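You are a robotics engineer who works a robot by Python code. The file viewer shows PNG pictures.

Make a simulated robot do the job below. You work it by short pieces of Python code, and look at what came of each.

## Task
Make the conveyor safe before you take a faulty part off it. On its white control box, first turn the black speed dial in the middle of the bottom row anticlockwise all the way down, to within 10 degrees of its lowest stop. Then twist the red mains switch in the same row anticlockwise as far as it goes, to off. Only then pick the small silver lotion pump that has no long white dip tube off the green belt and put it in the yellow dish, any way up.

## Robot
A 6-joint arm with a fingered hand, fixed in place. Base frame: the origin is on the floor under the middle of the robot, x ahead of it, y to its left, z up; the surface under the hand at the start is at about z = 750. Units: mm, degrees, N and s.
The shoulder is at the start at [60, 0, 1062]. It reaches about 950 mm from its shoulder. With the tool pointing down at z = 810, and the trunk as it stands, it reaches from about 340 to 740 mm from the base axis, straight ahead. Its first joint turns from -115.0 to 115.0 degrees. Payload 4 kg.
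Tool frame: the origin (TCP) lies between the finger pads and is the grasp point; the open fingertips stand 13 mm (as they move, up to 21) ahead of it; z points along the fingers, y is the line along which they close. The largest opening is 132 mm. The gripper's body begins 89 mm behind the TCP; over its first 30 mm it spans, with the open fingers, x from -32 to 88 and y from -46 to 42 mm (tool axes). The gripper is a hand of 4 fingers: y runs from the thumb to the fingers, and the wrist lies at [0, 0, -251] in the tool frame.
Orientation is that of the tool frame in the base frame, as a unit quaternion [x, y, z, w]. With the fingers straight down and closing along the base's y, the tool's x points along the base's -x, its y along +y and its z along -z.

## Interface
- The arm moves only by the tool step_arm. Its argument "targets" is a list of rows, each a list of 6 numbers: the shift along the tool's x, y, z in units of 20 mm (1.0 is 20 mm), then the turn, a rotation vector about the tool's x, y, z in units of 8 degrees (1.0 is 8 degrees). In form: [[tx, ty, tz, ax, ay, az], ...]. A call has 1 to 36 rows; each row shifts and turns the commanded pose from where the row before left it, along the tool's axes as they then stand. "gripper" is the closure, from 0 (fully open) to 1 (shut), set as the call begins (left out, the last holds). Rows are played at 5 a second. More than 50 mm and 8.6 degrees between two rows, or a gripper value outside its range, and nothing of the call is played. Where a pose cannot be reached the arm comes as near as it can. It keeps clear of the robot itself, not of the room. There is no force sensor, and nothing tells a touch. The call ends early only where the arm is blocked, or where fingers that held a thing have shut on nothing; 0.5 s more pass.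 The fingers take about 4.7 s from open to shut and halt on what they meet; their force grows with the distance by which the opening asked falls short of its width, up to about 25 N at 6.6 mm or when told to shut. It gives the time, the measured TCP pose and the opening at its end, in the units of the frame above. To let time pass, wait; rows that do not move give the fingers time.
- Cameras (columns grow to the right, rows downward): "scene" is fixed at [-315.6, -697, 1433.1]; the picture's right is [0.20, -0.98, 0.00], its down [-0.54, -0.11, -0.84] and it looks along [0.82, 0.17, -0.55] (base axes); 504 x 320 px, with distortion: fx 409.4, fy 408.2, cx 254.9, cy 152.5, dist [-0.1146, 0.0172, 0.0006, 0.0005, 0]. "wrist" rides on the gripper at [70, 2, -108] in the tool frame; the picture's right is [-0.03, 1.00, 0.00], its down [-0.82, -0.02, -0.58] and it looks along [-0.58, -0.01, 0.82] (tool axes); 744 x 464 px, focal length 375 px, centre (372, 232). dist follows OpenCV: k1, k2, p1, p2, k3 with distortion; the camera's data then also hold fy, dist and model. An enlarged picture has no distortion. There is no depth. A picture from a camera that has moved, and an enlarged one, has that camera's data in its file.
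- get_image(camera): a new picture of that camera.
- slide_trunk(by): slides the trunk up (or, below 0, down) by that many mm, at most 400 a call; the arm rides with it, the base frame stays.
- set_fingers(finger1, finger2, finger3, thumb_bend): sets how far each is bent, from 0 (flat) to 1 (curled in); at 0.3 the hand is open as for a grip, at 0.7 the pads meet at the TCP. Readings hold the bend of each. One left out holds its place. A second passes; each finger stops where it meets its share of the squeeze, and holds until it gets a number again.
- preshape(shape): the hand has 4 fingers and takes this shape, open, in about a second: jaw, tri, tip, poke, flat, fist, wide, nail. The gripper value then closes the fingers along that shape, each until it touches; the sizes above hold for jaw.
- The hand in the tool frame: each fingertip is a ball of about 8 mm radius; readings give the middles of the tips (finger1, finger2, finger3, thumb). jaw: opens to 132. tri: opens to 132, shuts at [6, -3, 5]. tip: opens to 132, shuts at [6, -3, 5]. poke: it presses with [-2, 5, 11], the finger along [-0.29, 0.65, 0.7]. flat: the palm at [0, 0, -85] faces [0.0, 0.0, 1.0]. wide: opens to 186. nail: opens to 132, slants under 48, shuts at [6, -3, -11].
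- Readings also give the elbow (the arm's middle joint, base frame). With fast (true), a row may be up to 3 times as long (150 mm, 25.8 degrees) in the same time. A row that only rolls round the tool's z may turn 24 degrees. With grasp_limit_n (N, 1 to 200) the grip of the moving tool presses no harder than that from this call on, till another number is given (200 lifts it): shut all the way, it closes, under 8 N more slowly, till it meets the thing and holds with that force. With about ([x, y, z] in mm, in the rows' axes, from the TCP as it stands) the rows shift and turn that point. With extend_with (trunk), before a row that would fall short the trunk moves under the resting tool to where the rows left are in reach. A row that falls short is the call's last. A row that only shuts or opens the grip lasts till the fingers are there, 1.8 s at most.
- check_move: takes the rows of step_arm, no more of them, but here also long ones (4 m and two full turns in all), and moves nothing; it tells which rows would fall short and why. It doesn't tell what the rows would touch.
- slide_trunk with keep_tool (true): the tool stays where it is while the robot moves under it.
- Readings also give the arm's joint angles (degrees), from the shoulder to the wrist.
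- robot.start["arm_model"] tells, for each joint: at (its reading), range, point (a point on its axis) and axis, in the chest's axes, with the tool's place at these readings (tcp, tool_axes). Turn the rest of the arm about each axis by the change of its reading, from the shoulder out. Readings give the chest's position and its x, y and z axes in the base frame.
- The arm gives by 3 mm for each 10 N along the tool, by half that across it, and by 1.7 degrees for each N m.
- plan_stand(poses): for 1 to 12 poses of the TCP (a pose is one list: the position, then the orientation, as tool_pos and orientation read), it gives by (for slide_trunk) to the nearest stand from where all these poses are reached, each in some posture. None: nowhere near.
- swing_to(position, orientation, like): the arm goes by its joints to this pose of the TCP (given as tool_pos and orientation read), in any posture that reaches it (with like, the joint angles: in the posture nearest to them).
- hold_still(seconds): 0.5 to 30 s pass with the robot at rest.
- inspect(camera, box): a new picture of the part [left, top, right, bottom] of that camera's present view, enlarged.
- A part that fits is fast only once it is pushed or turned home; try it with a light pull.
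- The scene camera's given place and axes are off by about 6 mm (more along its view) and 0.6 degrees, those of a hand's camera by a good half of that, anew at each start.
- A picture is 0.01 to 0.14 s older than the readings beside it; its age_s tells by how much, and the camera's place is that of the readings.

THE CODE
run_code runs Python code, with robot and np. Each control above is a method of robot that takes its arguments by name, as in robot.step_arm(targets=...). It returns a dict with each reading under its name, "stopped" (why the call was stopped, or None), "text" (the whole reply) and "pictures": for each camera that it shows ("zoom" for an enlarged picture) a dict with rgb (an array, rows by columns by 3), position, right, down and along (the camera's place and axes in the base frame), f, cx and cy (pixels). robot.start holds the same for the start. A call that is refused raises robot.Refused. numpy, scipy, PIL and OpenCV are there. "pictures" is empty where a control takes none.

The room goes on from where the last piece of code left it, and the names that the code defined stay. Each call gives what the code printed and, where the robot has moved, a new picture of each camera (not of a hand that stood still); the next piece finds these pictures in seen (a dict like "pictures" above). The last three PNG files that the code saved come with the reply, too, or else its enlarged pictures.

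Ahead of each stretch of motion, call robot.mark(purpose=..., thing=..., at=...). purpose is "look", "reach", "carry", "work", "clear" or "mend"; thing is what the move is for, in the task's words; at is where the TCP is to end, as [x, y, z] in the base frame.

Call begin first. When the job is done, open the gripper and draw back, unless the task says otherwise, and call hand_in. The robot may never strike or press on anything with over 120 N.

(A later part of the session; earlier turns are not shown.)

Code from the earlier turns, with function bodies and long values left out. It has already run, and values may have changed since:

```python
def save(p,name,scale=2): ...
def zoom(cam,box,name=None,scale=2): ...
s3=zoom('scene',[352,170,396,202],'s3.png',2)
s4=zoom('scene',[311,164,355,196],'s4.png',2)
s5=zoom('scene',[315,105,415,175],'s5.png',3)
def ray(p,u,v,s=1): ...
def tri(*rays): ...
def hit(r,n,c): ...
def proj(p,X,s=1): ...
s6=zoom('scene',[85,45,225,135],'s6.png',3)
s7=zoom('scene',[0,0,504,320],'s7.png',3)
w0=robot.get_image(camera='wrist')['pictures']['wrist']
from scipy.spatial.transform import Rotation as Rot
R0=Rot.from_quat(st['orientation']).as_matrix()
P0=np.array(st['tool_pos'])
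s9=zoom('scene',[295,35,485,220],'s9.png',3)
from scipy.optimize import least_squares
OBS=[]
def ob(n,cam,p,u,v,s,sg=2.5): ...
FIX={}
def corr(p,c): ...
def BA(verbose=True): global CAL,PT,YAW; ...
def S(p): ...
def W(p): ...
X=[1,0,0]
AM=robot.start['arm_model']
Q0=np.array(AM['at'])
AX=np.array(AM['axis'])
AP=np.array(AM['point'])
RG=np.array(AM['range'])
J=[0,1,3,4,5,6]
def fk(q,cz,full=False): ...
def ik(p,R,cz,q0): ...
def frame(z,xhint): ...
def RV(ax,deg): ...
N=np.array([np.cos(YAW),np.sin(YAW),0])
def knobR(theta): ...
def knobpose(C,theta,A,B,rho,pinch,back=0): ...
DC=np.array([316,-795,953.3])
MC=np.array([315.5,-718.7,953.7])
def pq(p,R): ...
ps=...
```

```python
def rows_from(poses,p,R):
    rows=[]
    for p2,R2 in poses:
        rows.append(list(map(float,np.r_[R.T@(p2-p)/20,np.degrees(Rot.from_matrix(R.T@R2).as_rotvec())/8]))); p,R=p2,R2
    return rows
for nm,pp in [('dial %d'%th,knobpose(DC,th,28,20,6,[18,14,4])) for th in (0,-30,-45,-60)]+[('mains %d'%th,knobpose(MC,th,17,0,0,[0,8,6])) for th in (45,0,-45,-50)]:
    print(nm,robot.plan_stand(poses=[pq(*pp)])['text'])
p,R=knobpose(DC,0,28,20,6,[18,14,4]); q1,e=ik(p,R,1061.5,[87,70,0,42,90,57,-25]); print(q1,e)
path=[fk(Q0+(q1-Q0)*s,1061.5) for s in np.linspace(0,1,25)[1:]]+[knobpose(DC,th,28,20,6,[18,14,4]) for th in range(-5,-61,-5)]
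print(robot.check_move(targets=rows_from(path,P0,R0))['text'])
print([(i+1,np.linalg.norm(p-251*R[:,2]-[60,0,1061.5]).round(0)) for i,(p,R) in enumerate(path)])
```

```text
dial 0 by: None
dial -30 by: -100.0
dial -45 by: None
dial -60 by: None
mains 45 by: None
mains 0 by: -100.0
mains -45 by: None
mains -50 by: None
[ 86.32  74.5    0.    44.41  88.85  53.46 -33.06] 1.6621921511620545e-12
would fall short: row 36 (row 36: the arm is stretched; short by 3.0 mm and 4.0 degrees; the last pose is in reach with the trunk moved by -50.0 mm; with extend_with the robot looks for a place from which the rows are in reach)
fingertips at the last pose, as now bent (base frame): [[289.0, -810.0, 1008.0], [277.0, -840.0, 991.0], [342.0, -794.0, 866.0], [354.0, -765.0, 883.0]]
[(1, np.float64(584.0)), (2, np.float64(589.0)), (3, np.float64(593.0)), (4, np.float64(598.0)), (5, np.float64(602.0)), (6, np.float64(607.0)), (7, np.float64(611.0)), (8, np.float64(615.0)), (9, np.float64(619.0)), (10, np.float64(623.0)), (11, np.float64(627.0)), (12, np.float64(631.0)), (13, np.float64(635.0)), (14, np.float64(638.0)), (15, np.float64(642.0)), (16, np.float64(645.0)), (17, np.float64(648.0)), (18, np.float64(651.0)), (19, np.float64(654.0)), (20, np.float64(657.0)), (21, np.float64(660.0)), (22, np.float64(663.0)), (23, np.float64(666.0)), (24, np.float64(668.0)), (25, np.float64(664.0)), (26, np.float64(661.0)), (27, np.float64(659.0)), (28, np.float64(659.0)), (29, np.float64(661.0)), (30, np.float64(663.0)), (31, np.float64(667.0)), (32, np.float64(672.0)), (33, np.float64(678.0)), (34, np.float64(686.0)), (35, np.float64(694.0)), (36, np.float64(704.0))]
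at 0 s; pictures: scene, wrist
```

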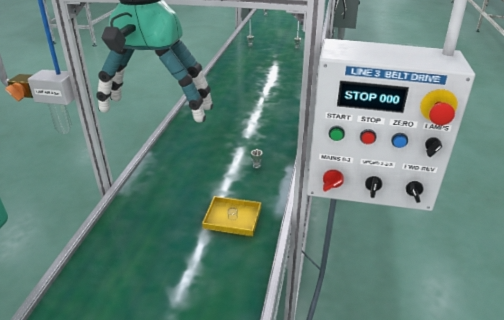

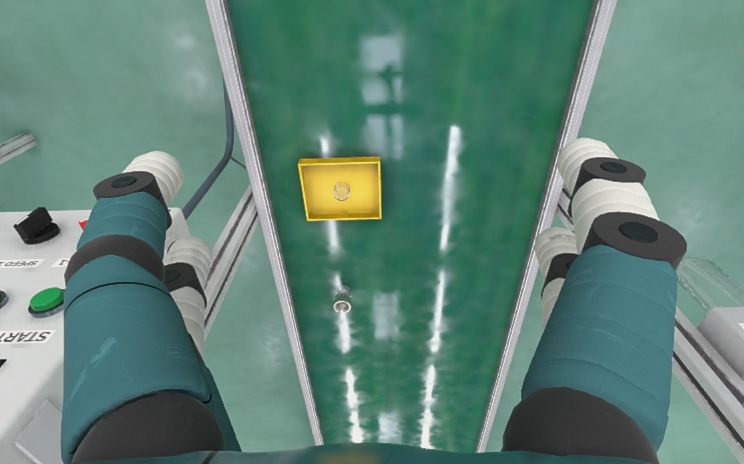

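```python
def pose_of(r): return np.array(r['tool_pos'],float),Rot.from_quat(r['orientation']).as_matrix()
def ease(n,k=0.25):
    t=(np.arange(n)+.5)/n; v=np.minimum(1,np.minimum(t,1-t)/k); s=np.cumsum(v); return s/s[-1]
def show(r):
    print({k:r[k] for k in ('stopped','t','tool_pos','orientation','gripper_width','bend','fingertips','joint angles','chest position')})
pre_p,pre_R=knobpose(DC,0,25,10,-3,[18,10,6],back=55)
robot.mark(purpose='reach',thing='black speed dial',at=[float(v) for v in knobpose(DC,0,25,10,-3,[18,10,6])[0]])
r=robot.slide_trunk(by=-100); show(r)
cp,cR=pose_of(r); cz=r['chest position'][2]+0.5
qa,e=ik(cp,cR,cz,r['joint angles']); qb,e2=ik(pre_p,pre_R,cz,[87,70,0,42,90,57,-25]); print(qa,e,qb,e2)
path=[fk(qa+(qb-qa)*s,cz) for s in ease(28,.2)]
rows=rows_from(path,cp,cR); A_=np.array(rows)
print('max step',np.linalg.norm(A_[:,:3],axis=1).max()*20,np.linalg.norm(A_[:,3:],axis=1).max()*8)
for p,R in path[::3]:
    ex=np.array([p+R@np.array(t) for t in ([35,82,13],[-35,82,13],[35,-82,13],[-35,-82,13],[95,0,-110])])
    print(p,'maxx',ex[:,0].max().round(),'minz',ex[:,2].min().round())
print(robot.check_move(targets=rows)['text'])
```

```text
{'stopped': None, 't': 1.8, 'tool_pos': [185.1, -446.3, 1059.3], 'orientation': [-0.001, 1.0, 0.0, 0.001], 'gripper_width': 132.0, 'bend': [0.3, 0.3, 0.3, 0.3], 'fingertips': [[17.4, 73.9, 5.0], [-18.2, 74.4, 4.8], [-17.7, -74.1, 4.2], [18.8, -73.4, 4.9]], 'joint angles': [74.3, 18.8, 0.0, 79.8, 0.0, 81.4, -164.2], 'chest position': [-1.0, -0.5, 960.9]}
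[  74.41   18.82    0.     79.71    0.11   81.43 -164.54] 1.3278768305343555e-13 [ 92.44  73.8    0.    35.11  88.28  66.07 -21.03] 2.308056205698592e-13
max step 20.192225594241762 9.36606587251665
[ 186.39 -447.44 1058.47] maxx 222.0 minz 1045.0
[ 205.35 -464.92 1046.54] maxx 256.0 minz 1027.0
[ 241.3  -503.51 1024.58] maxx 316.0 minz 990.0
[ 272.93 -548.25 1004.96] maxx 357.0 minz 952.0
[ 295.04 -595.64  988.77] maxx 369.0 minz 925.0
[ 305.76 -644.48  974.95] maxx 373.0 minz 899.0
[ 303.71 -693.11  962.18] maxx 352.0 minz 880.0
[ 288.17 -739.48  949.01] maxx 323.0 minz 877.0
[ 265.88 -773.54  937.14] maxx 315.0 minz 886.0
[ 256.56 -784.02  932.78] maxx 308.0 minz 890.0
every row is in reach
fingertips at the last pose, as now bent (base frame): [[234.0, -853.0, 954.0], [227.0, -853.0, 919.0], [288.0, -719.0, 908.0], [294.0, -719.0, 943.0]]
at 2 s; pictures: scene, wrist
```

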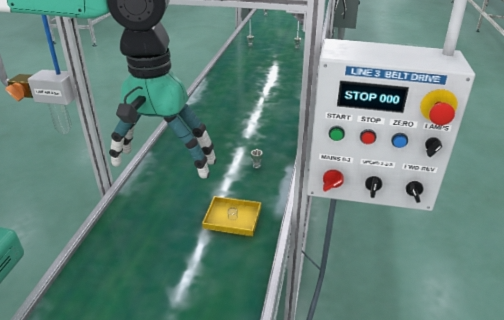

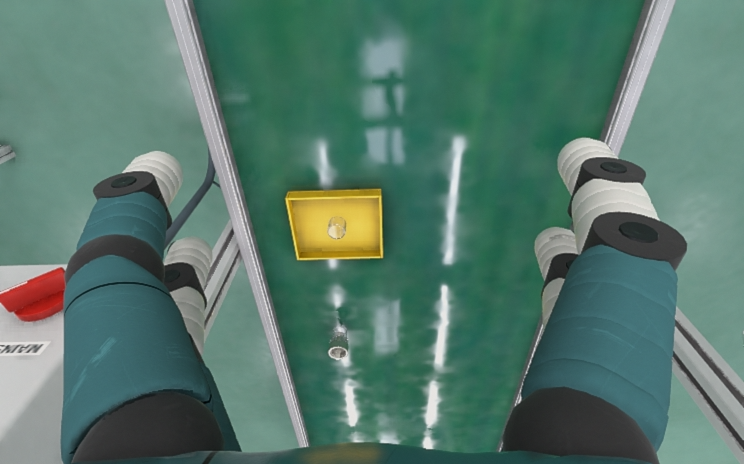

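```python
ss=ease(32,.2)
path=[(cp+(pre_p-cp)*s,fk(qa+(qb-qa)*s,cz)[1]) for s in ss]
rows=rows_from(path,cp,cR); A_=np.array(rows)
print('max step',np.linalg.norm(A_[:,:3],axis=1).max()*20,np.linalg.norm(A_[:,3:],axis=1).max()*8)
q=qa
for p,R in path[1::3]:
    q,e=ik(p,R,cz,q)
    ex=np.array([p+R@np.array(t) for t in ([35,82,13],[-35,82,13],[35,-82,13],[-35,-82,13],[95,0,-110])])
    print(p,'maxx',ex[:,0].max().round(),'minz',ex[:,2].min().round(),q,round(e,2))
print(robot.check_move(targets=rows)['text'])
wa=zoom('wrist',[275,180,395,268],'wa.png',2)
wb=zoom('wrist',[300,310,380,370],'wb.png',2)
wc=zoom('wrist',[0,258,110,362],'wc.png',2)
```

```text
max step 14.347521131845099 8.204636014793454
[ 185.97 -450.42 1057.76] maxx 224.0 minz 1044.0 [  75.01   19.45    0.     79.04    1.19   81.41 -163.17] 0.0
[ 190.55 -472.04 1049.66] maxx 245.0 minz 1029.0 [  78.     22.83    0.     75.57    6.82   81.44 -155.7 ] 0.0
[ 198.52 -509.73 1035.54] maxx 273.0 minz 1000.0 [  82.52   28.87    0.     69.75   16.57   81.67 -141.58] 0.0
[ 206.89 -549.26 1020.73] maxx 291.0 minz 970.0 [  86.37   35.3     0.     64.08   26.69   81.69 -125.49] 0.0
[ 215.25 -588.8  1005.92] maxx 294.0 minz 944.0 [  89.36   41.71    0.     58.96   36.75   81.07 -108.47] 0.0
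[ 223.62 -628.34  991.1 ] maxx 294.0 minz 921.0 [ 91.53  48.03   0.    54.42  46.82  79.58 -90.95] 0.0
[ 231.99 -667.88  976.29] maxx 292.0 minz 896.0 [ 92.91  54.25   0.    50.33  57.03  77.2  -73.31] 0.0
[ 240.35 -707.42  961.48] maxx 278.0 minz 882.0 [ 93.51  60.48   0.    46.31  67.49  74.05 -55.77] 0.0
[ 248.72 -746.96  946.67] maxx 289.0 minz 880.0 [ 93.32  66.96   0.    41.6   78.22  70.27 -38.19] 0.0
[ 254.6  -774.76  936.26] maxx 304.0 minz 887.0 [ 92.72  71.96   0.    37.06  85.81  67.2  -25.45] 0.0
[ 256.56 -784.02  932.78] maxx 308.0 minz 890.0 [ 92.44  73.8    0.    35.11  88.28  66.07 -21.03] 0.0
every row is in reach
fingertips at the last pose, as now bent (base frame): [[234.0, -853.0, 954.0], [228.0, -853.0, 919.0], [288.0, -719.0, 908.0], [294.0, -719.0, 943.0]]
at 2 s; pictures: scene, wrist, wa.png, wb.png, wc.png
```

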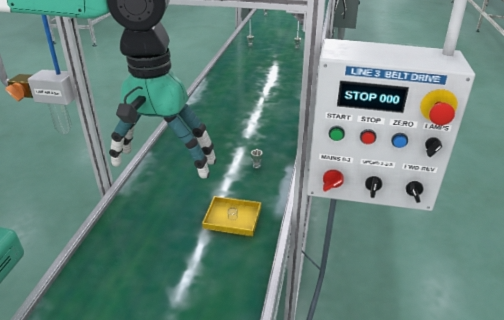

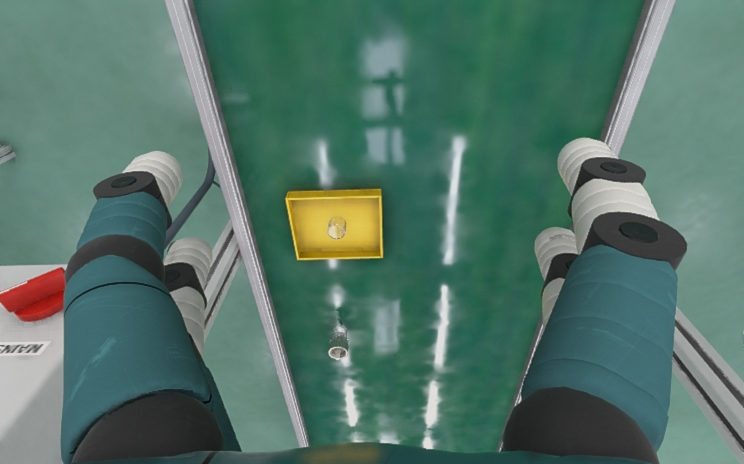

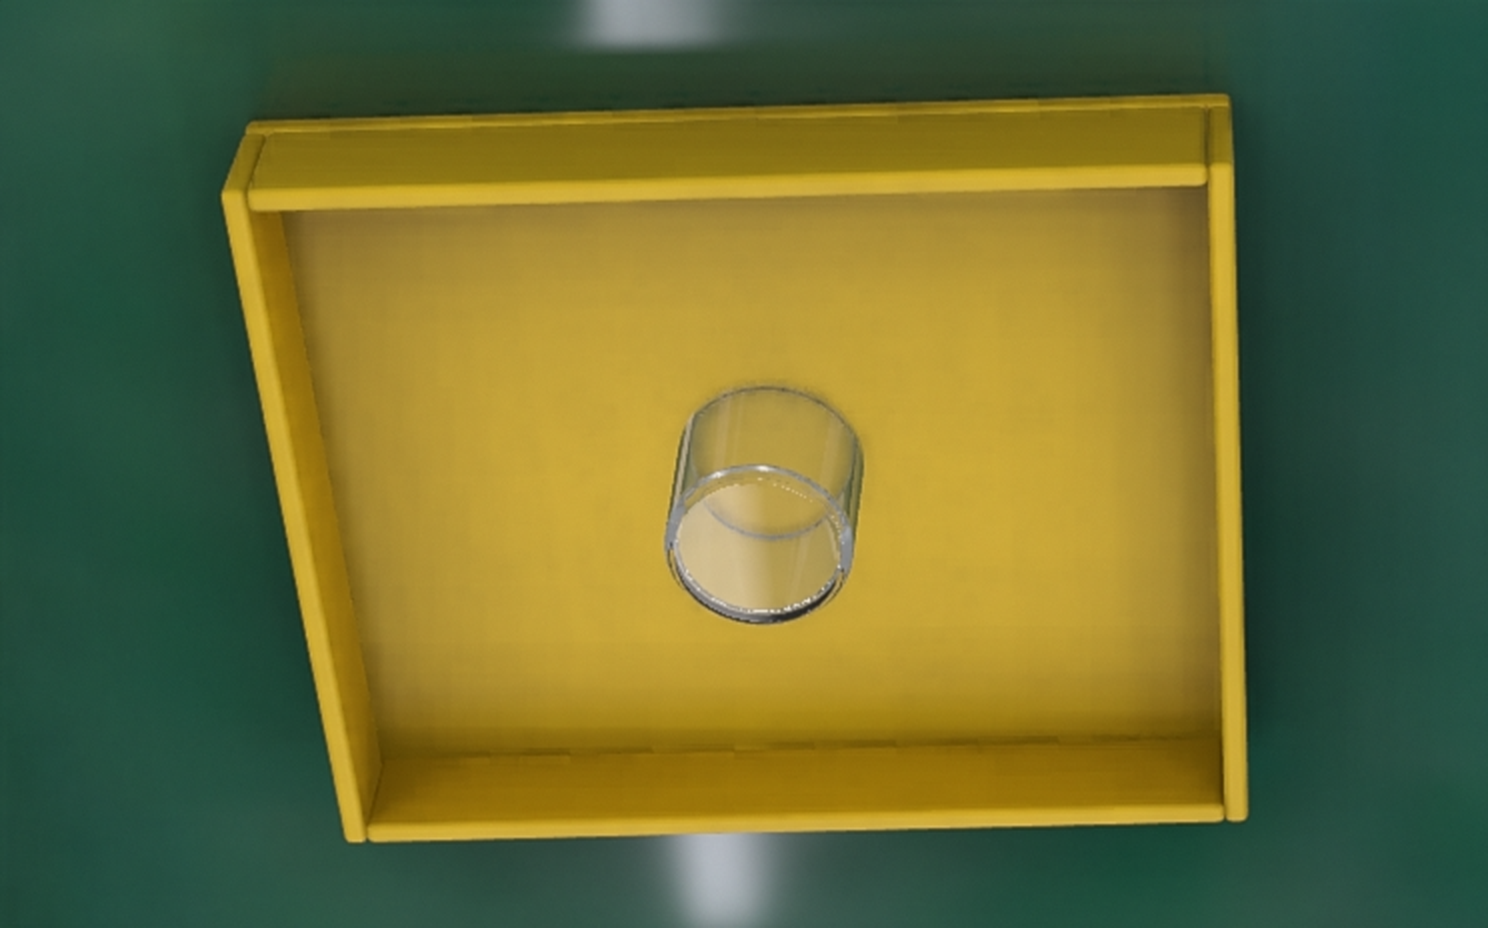

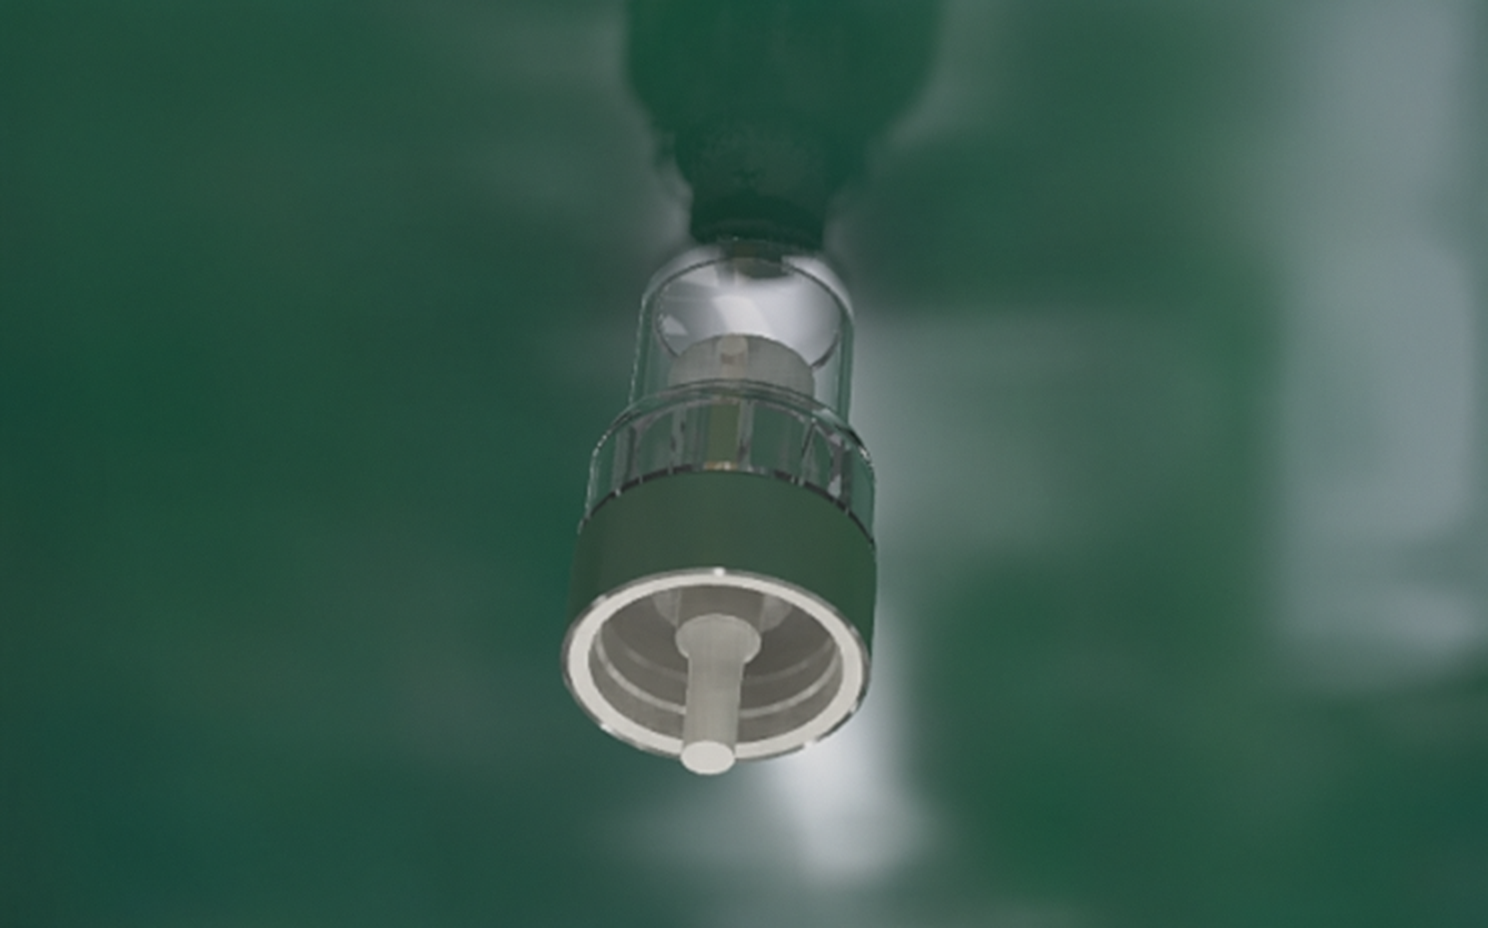

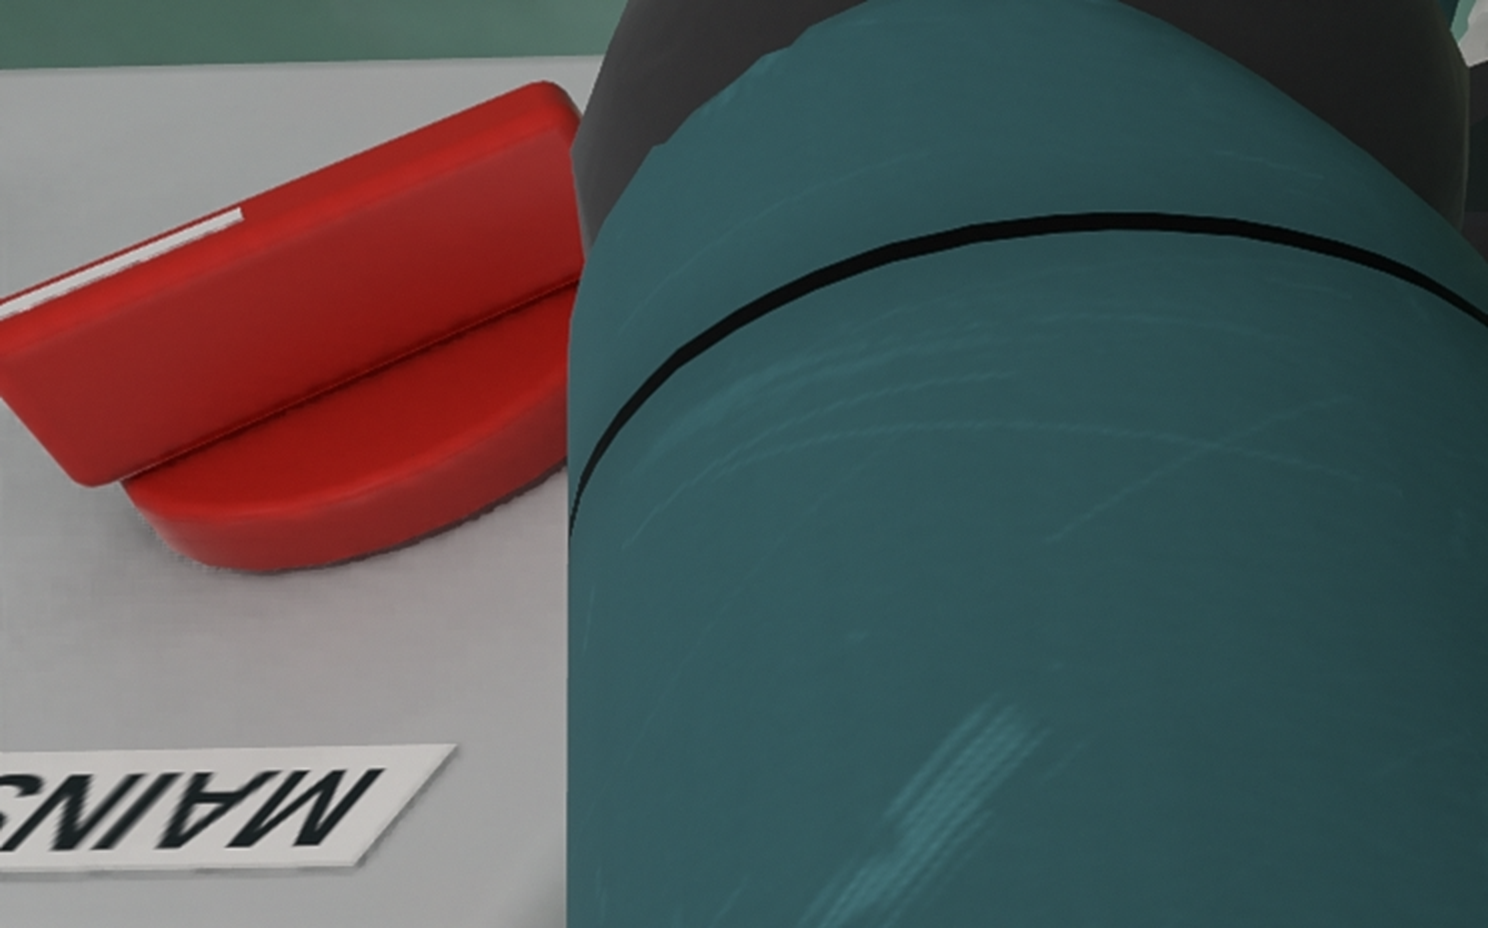

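```python
for n,a in [('d_nr',(wa,221,191,2)),('d_nl',(wa,1233,162,2)),('d_fr',(wa,346,843,2)),('d_fl',(wa,1248,821,2)),('d_nrb',(wa,246,121,2)),('d_nlb',(wa,1231,93,2)),('cap top',(wa,759,545,2)),
 ('pump tip',(wb,708,757,2)),('pump rim',(wb,717,665,2)),('rmb',(wc,241,213,2)),('MAINS bl',(wc,458,744,2)),('MAINS tl',(wc,357,862,2))]: ob(n,'wrist',*a,sg=6)
ob('rmb','scene',s4,515,427,2); ob('MAINS bl','scene',s5,122,739,3); ob('MAINS tl','scene',s5,130,668,3)
r=robot.step_arm(targets=rows,gripper=0.70); show(r)
cp,cR=path[-1]
def err(r):
    p,R=pose_of(r); print('pos err',p-cp,'rot err(base)',np.degrees(Rot.from_matrix(R@cR.T).as_rotvec()))
err(r); rA=r
wd=robot.get_image(camera='wrist')['pictures']['wrist']; save(wd,'wd.png',2)
sa=zoom('scene',[300,140,440,240],'sa.png',3)
```

```text
{'stopped': None, 't': 8.6, 'tool_pos': [256.4, -785.6, 930.8], 'orientation': [0.75, -0.134, 0.627, 0.164], 'gripper_width': 40.1, 'bend': [0.58, 0.58, 0.58, 0.58], 'fingertips': [[18.3, 27.6, 5.5], [-18.0, 28.4, 4.6], [-17.8, -27.7, 5.6], [18.4, -27.6, 4.9]], 'joint angles': [92.3, 73.9, 0.0, 34.9, 88.1, 65.7, -21.0], 'chest position': [-1.0, -0.5, 960.8]}
pos err [-0.16 -1.58 -1.98] rot err(base) [-0.17  0.27 -0.01]
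at 9 s; pictures: scene, wrist, wd.png, sa.png
```

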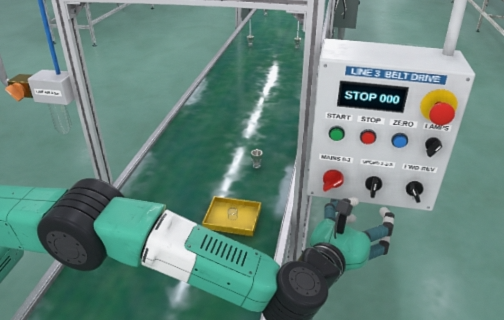

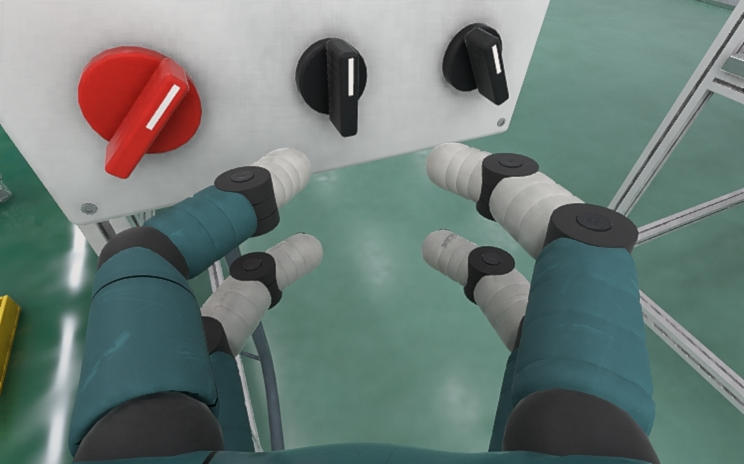

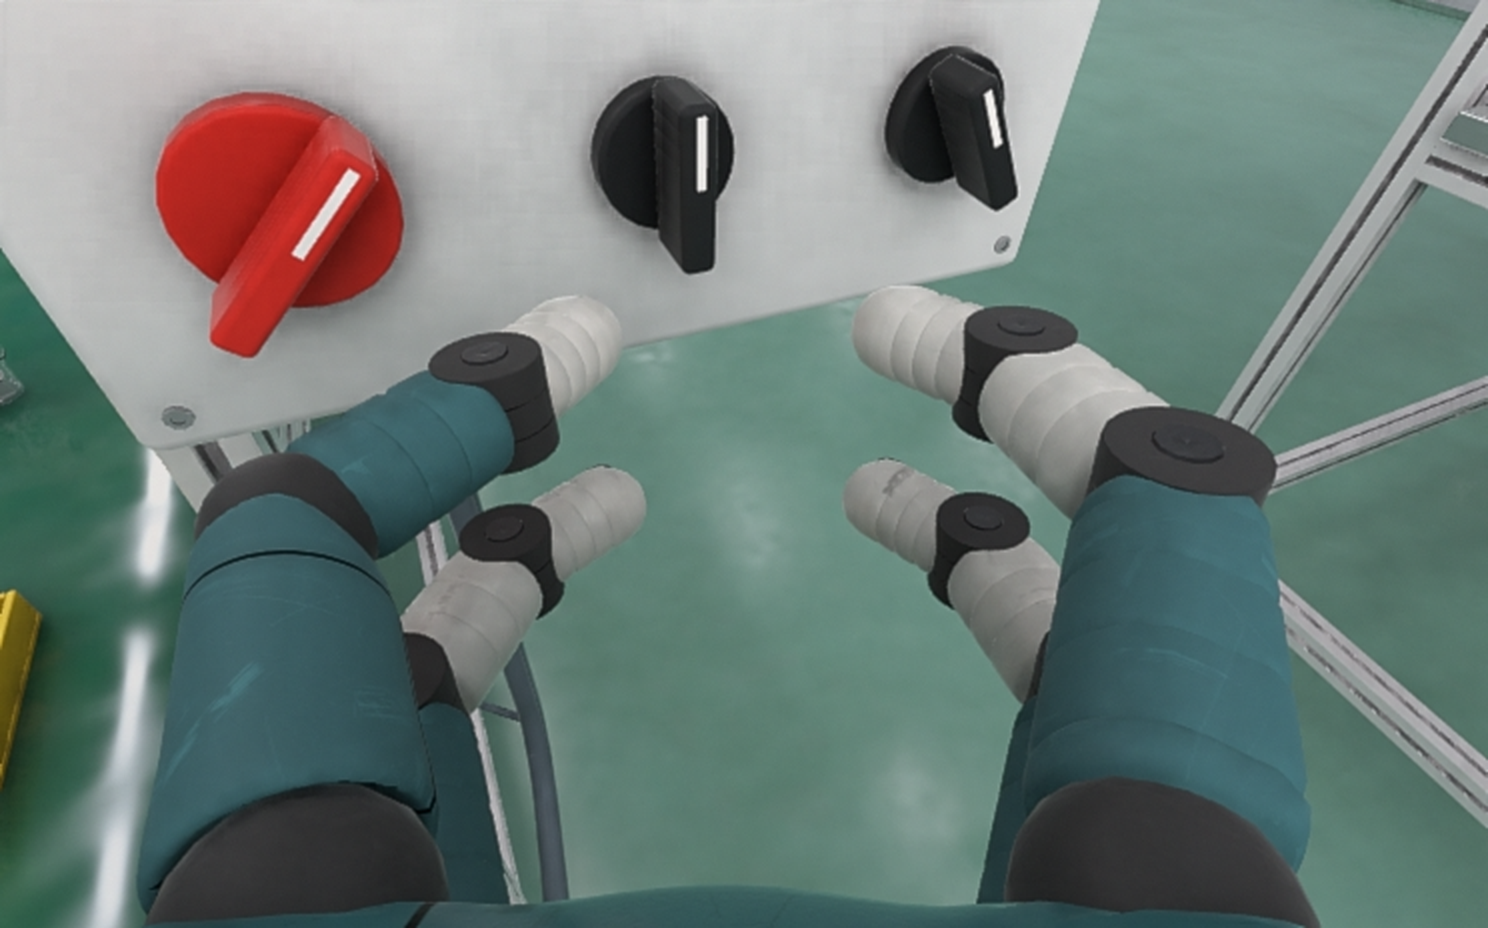

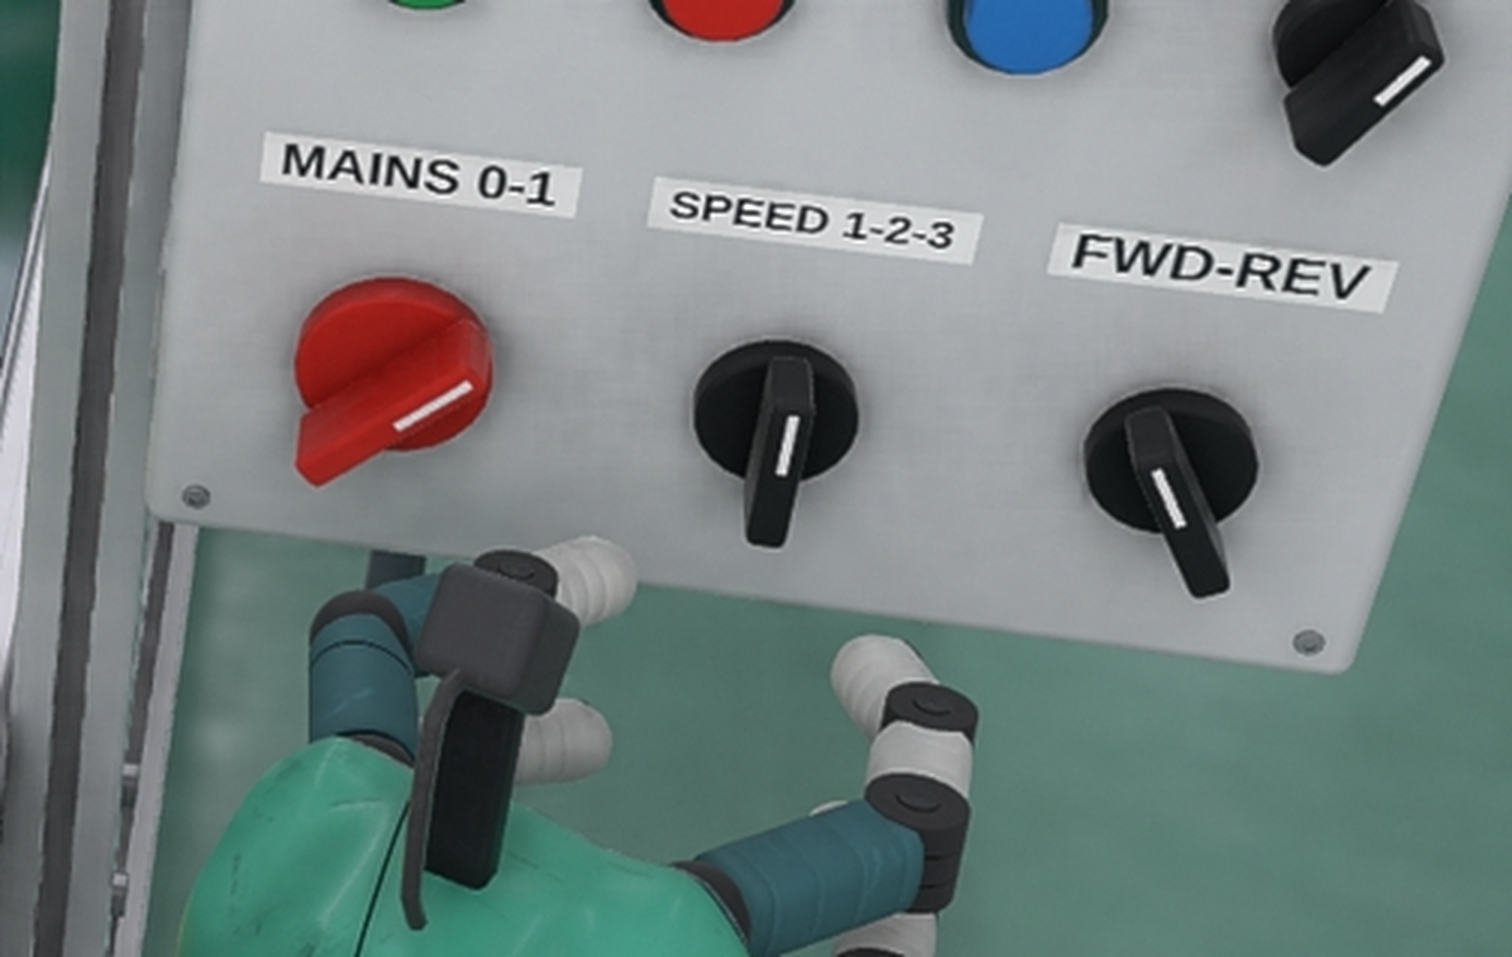

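```python
we=zoom('wrist',[60,30,380,230],'we.png',2)
wf=zoom('wrist',[270,10,530,172],'wf.png',2)
wg=zoom('wrist',[205,110,545,322],'wg.png',2)
```

```text
at 9 s; pictures: we.png, wf.png, wg.png
```

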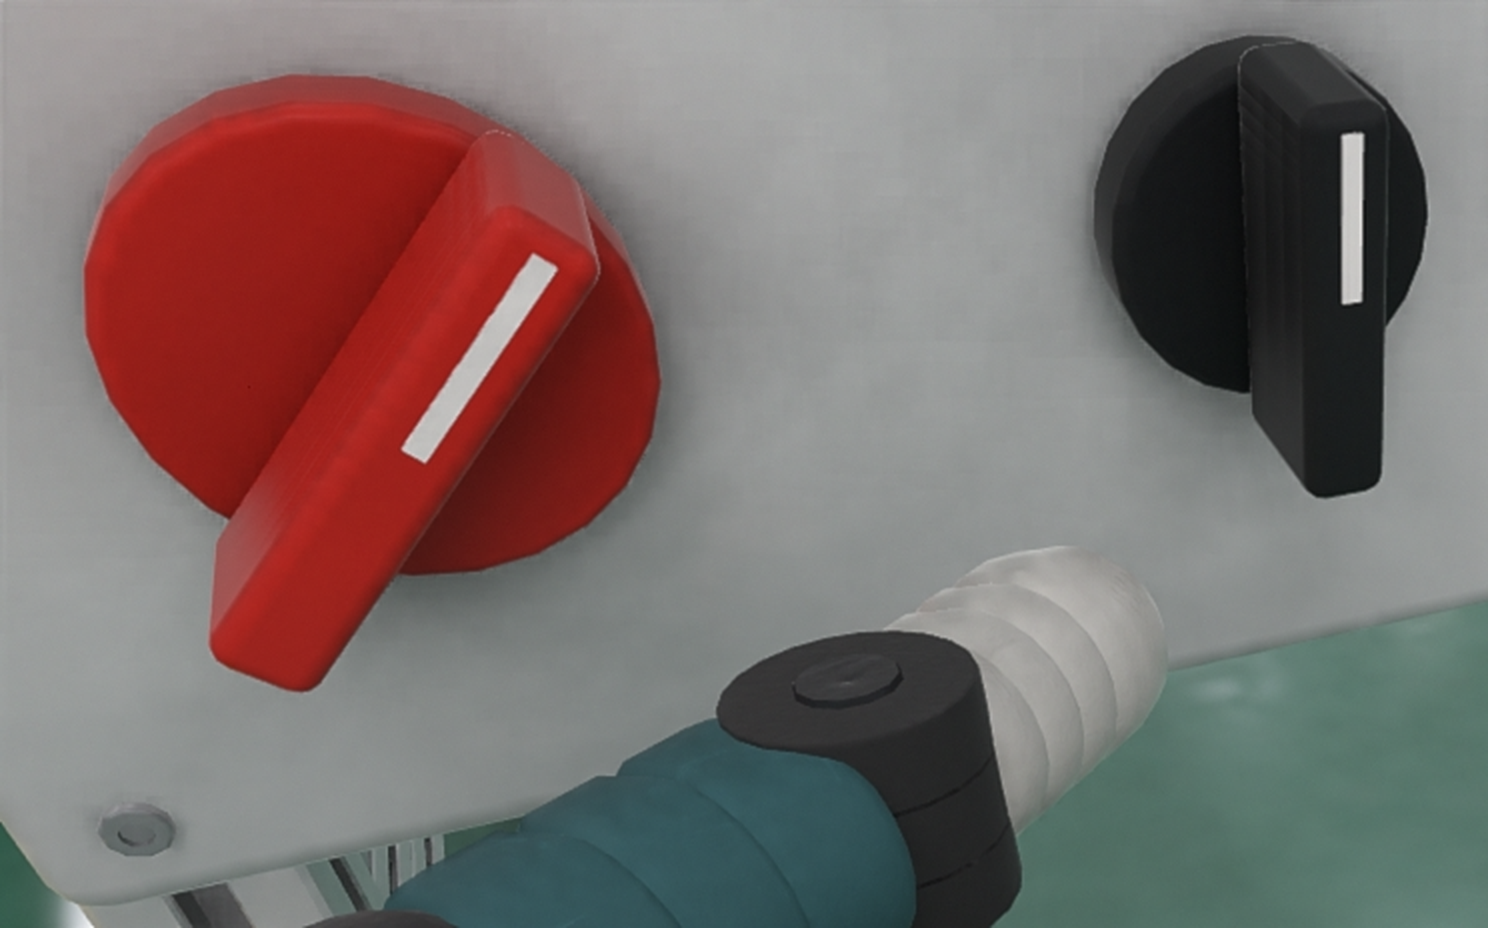

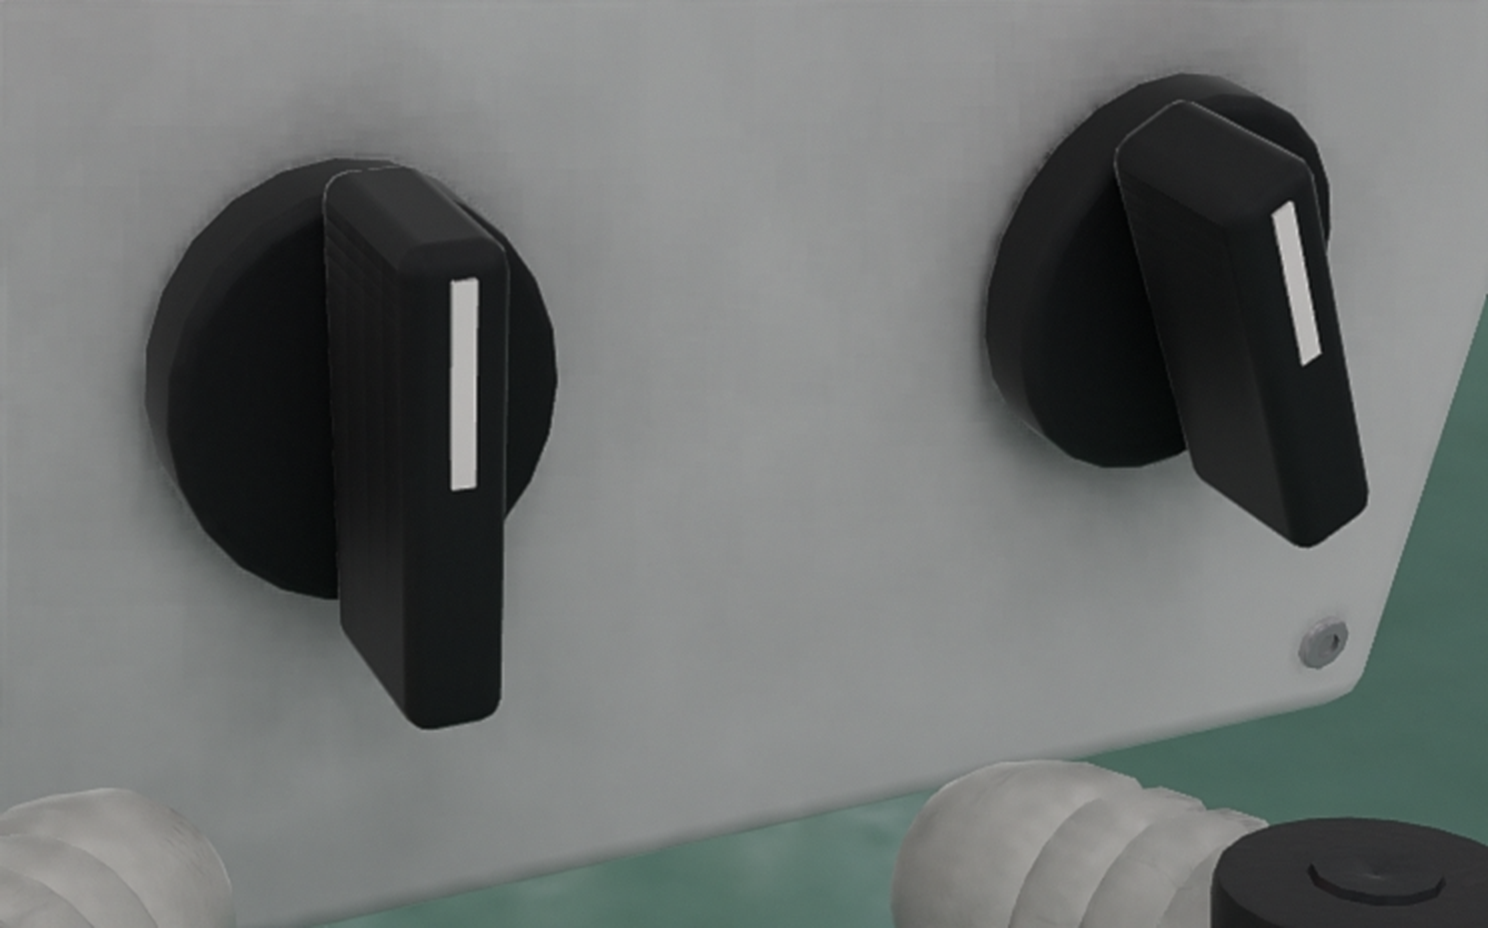

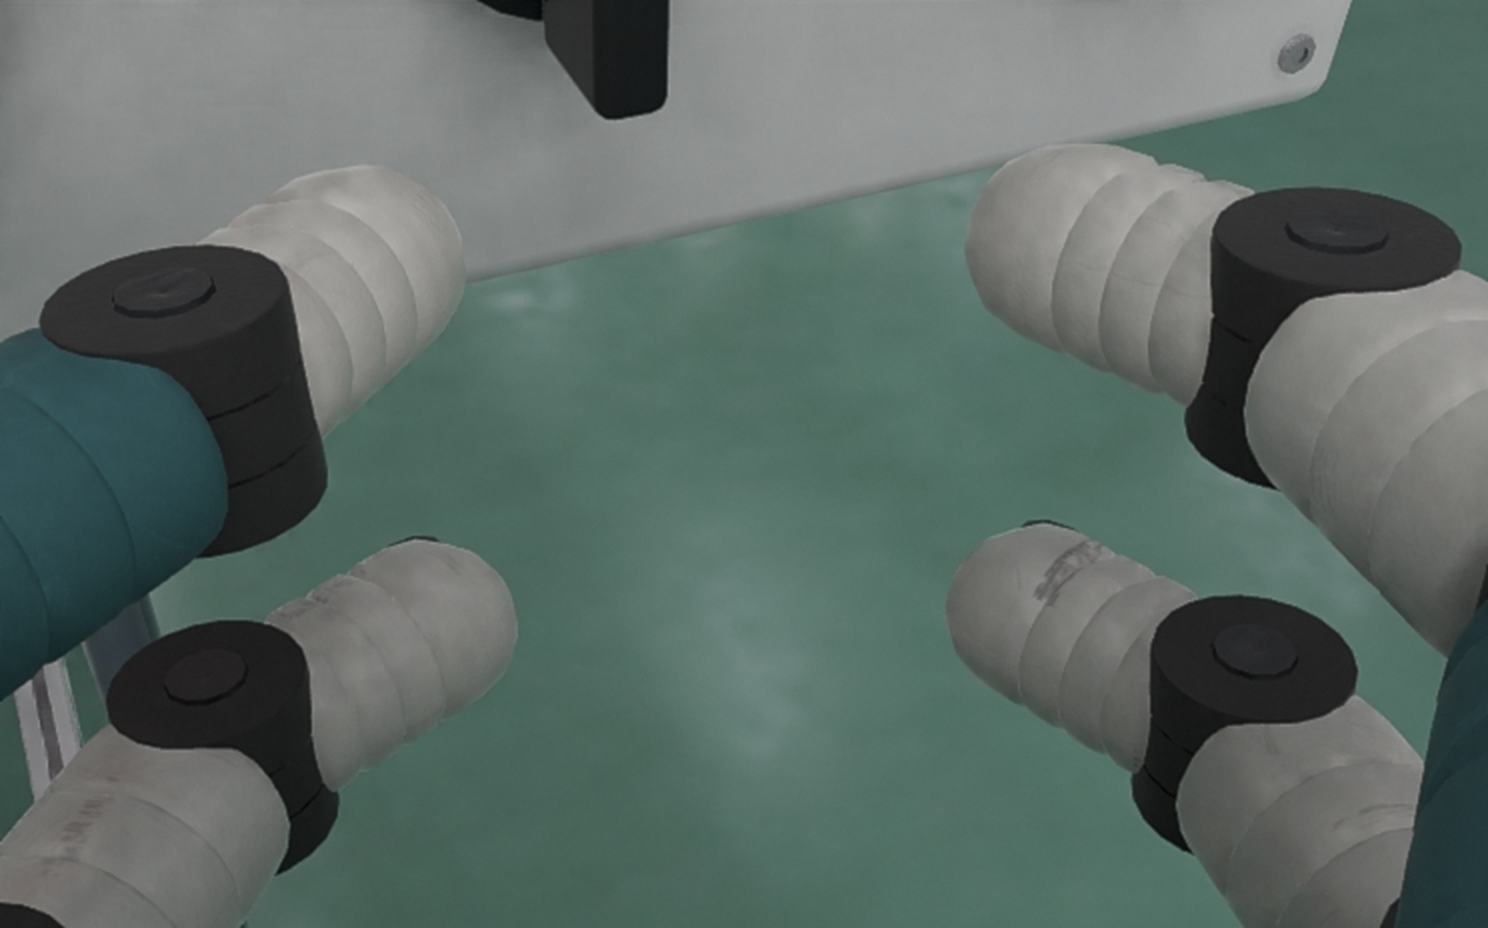

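```python
for n,a in [('rmt',(we,545,259,2)),('rmb',(we,413,457,2)),('sc_bl',(we,137,833,2)),('dmt',(wf,464,279,2)),('dmb',(wf,463,489,2)),('sc_br',(wf,1325,645,2)),('fmt',(wf,1283,207,2)),('fmb',(wf,1312,358,2))]: ob(n,'wrist',*a,sg=3)
ob('fmt','scene',sa,1156,470,3,1.5); ob('fmb','scene',sa,1180,526,3,1.5); ob('sc_bl','scene',sa,196,497,3,1.5); ob('sc_br','scene',sa,1309,643,3,1.5)
VIEW={0:(P0,R0)}; FIXV={'t%d'%i:0 for i in range(4)}
PA,RA=pose_of(rA); VIEW[1]=(np.array([185.1,-446.3,1059.3]),R0); VIEW[2]=(PA,RA)
nomA=[[18,27.9,5],[-18,27.9,5],[-18,-27.9,5],[18,-27.9,5]]
for i,uv in enumerate([(1072,246),(1033,609),(431,624),(359,267)]):
    FIX['a%d'%i]=PA+RA@np.array(nomA[i]); FIXV['a%d'%i]=2; ob('a%d'%i,'wrist',wg,*uv,2,6)
for i,uv in [(0,(875,678)),(2,(571,740)),(3,(594,578))]: ob('a%d'%i,'scene',sa,*uv,3,3)
for n,a,b in [('j_thd',(wg,164,291,2),(sa,515,571,3)),('j_f1d',(wg,1337,230,2),(sa,931,705,3)),('j_f1m',(wd,1188,441,2),(sa,918,799,3))]:
    ob(n,'wrist',*a); ob(n,'scene',*b,sg=1.5)
def viewof(p):
    return min(VIEW,key=lambda k:np.linalg.norm(VIEW[k][0]+VIEW[k][1]@np.array([70,1.5,-108.3])-p['position']))
def BA2(verbose=True):
    global CAL,PT,YAW,VOFF
    names=sorted({o[0] for o in OBS}-set(FIX)); nv=len(VIEW); b=13+6*nv
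    x0=np.zeros(b+3*len(names))
    for i,n in enumerate(names):
        rs=[ray(o[2],*o[3:6]) for o in OBS if o[0]==n]
        x0[b+3*i:b+3+3*i]=PT[n] if n in PT else tri(*rs)[0]
    x0[:6]=CAL['scene'];x0[6:12]=CAL['wrist']
    vo=[viewof(o[2]) if o[1]=='wrist' else None for o in OBS]
    def un(x):
        P={n:x[b+3*i:b+3+3*i] for i,n in enumerate(names)}
        T={k:(x[13+6*k:16+6*k],Rot.from_rotvec(np.radians(x[16+6*k:19+6*k])).as_matrix()) for k in VIEW}
        for n in FIX:
            k=FIXV[n]; P[n]=VIEW[k][0]+T[k][0]+T[k][1]@(FIX[n]-VIEW[k][0])
        return {'scene':x[:6],'wrist':x[6:12]},P,np.radians(x[12]),T
    def f(x):
        C,P,yw,T=un(x); r=[]; cache={}
        for (n,cam,p,u,v,s,sg),k in zip(OBS,vo):
            Xp=P[n]
            if k is not None: Xp=VIEW[k][0]+T[k][1].T@(Xp-VIEW[k][0]-T[k][0])
            key=(cam,k,p['f'],p['cx'])
            if key not in cache: cache[key]=corr(p,C[cam])
            r+=list((proj(cache[key],Xp,s)-[u,v])/sg)
        r+=list(x[:6]/[4,4,7,.4,.4,.4])+list(x[6:12]/[2.2,2.2,3.5,.22,.22,.22])
        r+=list(x[13:b]/np.tile([.6,.6,.6,.15,.15,.15],nv))
        nn=np.array([np.cos(yw),np.sin(yw),0]); tt=np.array([-np.sin(yw),np.cos(yw),0])
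        pl=[n for n in P if n[:3] in('sc_','STA','SPE','MAI','FWD','STO','ZER')]
        m=np.mean([P[n]@nn for n in pl]); r+=[(P[n]@nn-m)/.3 for n in pl]
        r+=[(P['sc_tl']-P['sc_tr'])[2]/.2,(P['sc_bl']-P['sc_br'])[2]/.2,(P['sc_tl']-P['sc_bl'])@tt/.2,(P['sc_tr']-P['sc_br'])@tt/.2]
        zs=[P[n][2] for n in('d_nr','d_nl','d_fr','d_fl')]; r+=list((zs-np.mean(zs))/.3)
        r+=[(P['d_nrb'][2]-750)/4]
        return np.array(r)
    s=least_squares(f,x0,max_nfev=12); CAL,PT,YAW,VOFF=un(s.x)
    sd=np.sqrt(np.diag(np.linalg.inv(s.jac.T@s.jac)))
    print('cost',s.cost,len(s.fun),CAL,'yaw',np.degrees(YAW),sd[:13],s.x[13:b].reshape(-1,6))
    if verbose:
        for i,n in enumerate(names): print(n,PT[n],sd[b+3*i:b+3+3*i])
    for i,o in enumerate(OBS):
        if np.abs(s.fun[2*i:2*i+2]).max()>2: print('res',o[0],o[1],s.fun[2*i:2*i+2])
BA2()
for n in ('j_thd','j_f1d','j_f1m'): print(n,RA.T@(PT[n]-PA-VOFF[2][0]))
```

```text
cost 25975.05974017047 219 {'scene': array([52.3 , 22.57, -6.88, -0.19, -4.95, -5.46]), 'wrist': array([  7.12,  15.62, -11.95,   5.22,  -3.2 ,   3.56])} yaw 14.064576626091668 [1.52 1.45 1.53 0.11 0.11 0.08 0.38 0.37 0.66 0.11 0.11 0.11 0.17] [[  8.3   -0.6  -17.48   3.27   0.99  -4.94]
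 [ -4.04   1.45  10.95   0.39   1.7   -0.14]
 [ -4.18   0.37   6.43  -2.22   1.48   4.96]]
MAINS bl [ 286.3  -681.64 1008.01] [0.75 0.57 0.74]
MAINS br [ 307.85 -741.83 1012.36] [0.81 0.62 0.72]
MAINS tl [ 286.49 -681.22 1019.15] [0.75 0.57 0.72]
MAINS tr [ 307.4  -741.   1023.24] [0.8  0.61 0.71]
SPEED bl [ 308.11 -755.46 1011.27] [0.83 0.63 0.73]
SPEED tl [ 307.66 -754.79 1022.  ] [0.82 0.63 0.72]
START bl [ 275.45 -677.16 1072.55] [0.7  0.54 0.66]
START tl [ 275.98 -677.1  1083.21] [0.69 0.55 0.65]
cap top [ 324.03 -501.63  797.95] [1.09 0.58 1.23]
d_fl [ 369.1  -448.51  793.21] [1.21 0.66 1.17]
d_fr [ 360.62 -557.08  796.67] [1.13 0.58 1.15]
d_nl [ 287.51 -443.71  787.03] [1.02 0.64 1.14]
d_nlb [ 298.   -440.46  746.38] [1.16 0.69 1.4 ]
d_nr [ 278.97 -555.73  791.26] [0.95 0.55 1.12]
d_nrb [ 279.52 -555.99  771.92] [0.99 0.56 1.19]
dmb [ 285.47 -788.32  971.1 ] [0.88 0.63 0.75]
dmt [ 285.16 -788.07  984.5 ] [0.87 0.63 0.73]
fmb [ 293.16 -859.92  970.48] [1.   0.8  0.78]
fmt [ 291.65 -852.89  982.53] [0.98 0.77 0.75]
j_f1d [ 225.33 -818.35  968.42] [0.85 0.7  0.78]
j_f1m [ 193.06 -816.25  973.58] [0.81 0.69 0.79]
j_thd [ 232.22 -742.83  973.31] [2.01 0.56 1.43]
pump rim [ 439.71 -518.94  887.98] [1.43 0.62 1.22]
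pump tip [ 438.7  -518.79  897.84] [1.41 0.62 1.19]
rmb [ 264.28 -717.88  974.4 ] [0.82 0.53 0.75]
rmt [ 290.58 -729.84  980.39] [0.79 0.54 0.71]
sc_bl [ 289.95 -679.25  928.97] [0.74 0.51 0.81]
sc_br [ 333.11 -896.08  926.52] [1.07 0.87 0.82]
sc_tl [ 286.17 -678.85 1182.17] [0.76 0.53 0.74]
sc_tr [ 339.57 -893.99 1181.81] [1.15 0.87 0.74]
res START bl wrist [ 2.72 43.08]
res START bl scene [-31.59  69.05]
res START tl wrist [ 2.5  41.75]
res START tl scene [-31.36  71.42]
res SPEED bl wrist [ -2.   -16.69]
res SPEED bl scene [  8.83 -20.28]
res SPEED tl wrist [ -1.96 -14.72]
res SPEED tl scene [  7.62 -18.44]
res MAINS br wrist [ -5.8 -24.5]
res MAINS br scene [  9.02 -26.6 ]
res MAINS tr wrist [ -5.81 -22.15]
res MAINS tr scene [  7.42 -24.42]
res dmt wrist [ 4.97 -9.33]
res dmt scene [ 4.81 -7.07]
res dmb wrist [  6.02 -11.45]
res dmb scene [ 4.37 -9.59]
res rmt wrist [ 14.76 -39.3 ]
res rmt scene [ 16.73 -35.38]
res pump tip wrist [12.42 -3.54]
res pump rim wrist [11.55 -3.26]
res d_nr wrist [-25.41  29.97]
res d_nr scene [-34.55  13.43]
res d_nl wrist [-13.52 -14.07]
res d_nl scene [ -0.75 -32.04]
res d_fr wrist [ 5.25 24.33]
res d_fr scene [-4.4  33.58]
res d_fl wrist [ 16.69 -15.19]
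res d_fl scene [28.44 -5.45]
res d_nrb wrist [-24.72  32.69]
res d_nrb scene [-34.59  18.15]
res d_nlb scene [ 4.08 -1.59]
res cap top wrist [-3.92  4.71]
res cap top scene [-2.25  0.45]
res sc_tl scene [14.81  6.48]
res sc_tr scene [ 5.34 -2.48]
res sc_bl scene [ 3.1  -1.13]
res sc_br scene [ 2.18 -7.82]
res t0 scene [ 27.1  -25.76]
res t1 scene [ 29.33 -21.63]
res t2 scene [11.75 -4.66]
res t3 scene [ 7.34 -7.9 ]
res d_nr wrist [ 6.76 -5.07]
res d_nl wrist [ 6.15 -7.28]
res d_fr wrist [ 6.75 -6.06]
res d_fl wrist [ 7.73 -8.25]
res d_nrb wrist [ 8.06 -3.47]
res d_nlb wrist [11.08 -4.02]
res cap top wrist [ 6.4 -7.5]
res pump tip wrist [-12.85   4.12]
res pump rim wrist [-12.04   3.84]
res rmb wrist [-4.28 16.47]
res MAINS bl wrist [-1.3   3.64]
res MAINS tl wrist [-2.26  2.49]
res rmb scene [4.57 3.78]
res MAINS bl scene [-1.58  2.95]
res MAINS tl scene [-1.94  2.98]
res rmt wrist [ 12.43 -10.75]
res rmb wrist [-5.3   5.47]
res sc_bl wrist [-3.96 26.19]
res dmt wrist [ 3.04 -3.76]
res dmb wrist [ 5.34 -4.15]
res sc_br wrist [-12.01  -4.59]
res fmt scene [0.67 2.27]
res sc_bl scene [ 4.92 -2.96]
res sc_br scene [  3.48 -16.32]
res a0 wrist [-3.89 -7.38]
res a1 wrist [ 3.4  -6.54]
res a2 wrist [ 6.4  -0.61]
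res a3 wrist [5.16 0.19]
res a0 scene [ 4.7  -6.07]
res a2 scene [ 3.88 -4.47]
res a3 scene [ 4.2  -5.01]
res j_thd scene [-3.73 -0.44]
res j_f1d wrist [-1.34 -3.91]
res j_f1d scene [-0.67  6.31]
res j_f1m wrist [-1.05 -9.66]
res j_f1m scene [-2.8   8.18]
j_thd [ 32.13 -27.66 -41.26]
j_f1d [ 25.74  43.51 -15.39]
j_f1m [ 25.08  55.12 -46.01]
at 9 s; pictures: none, as the robot has not moved
```

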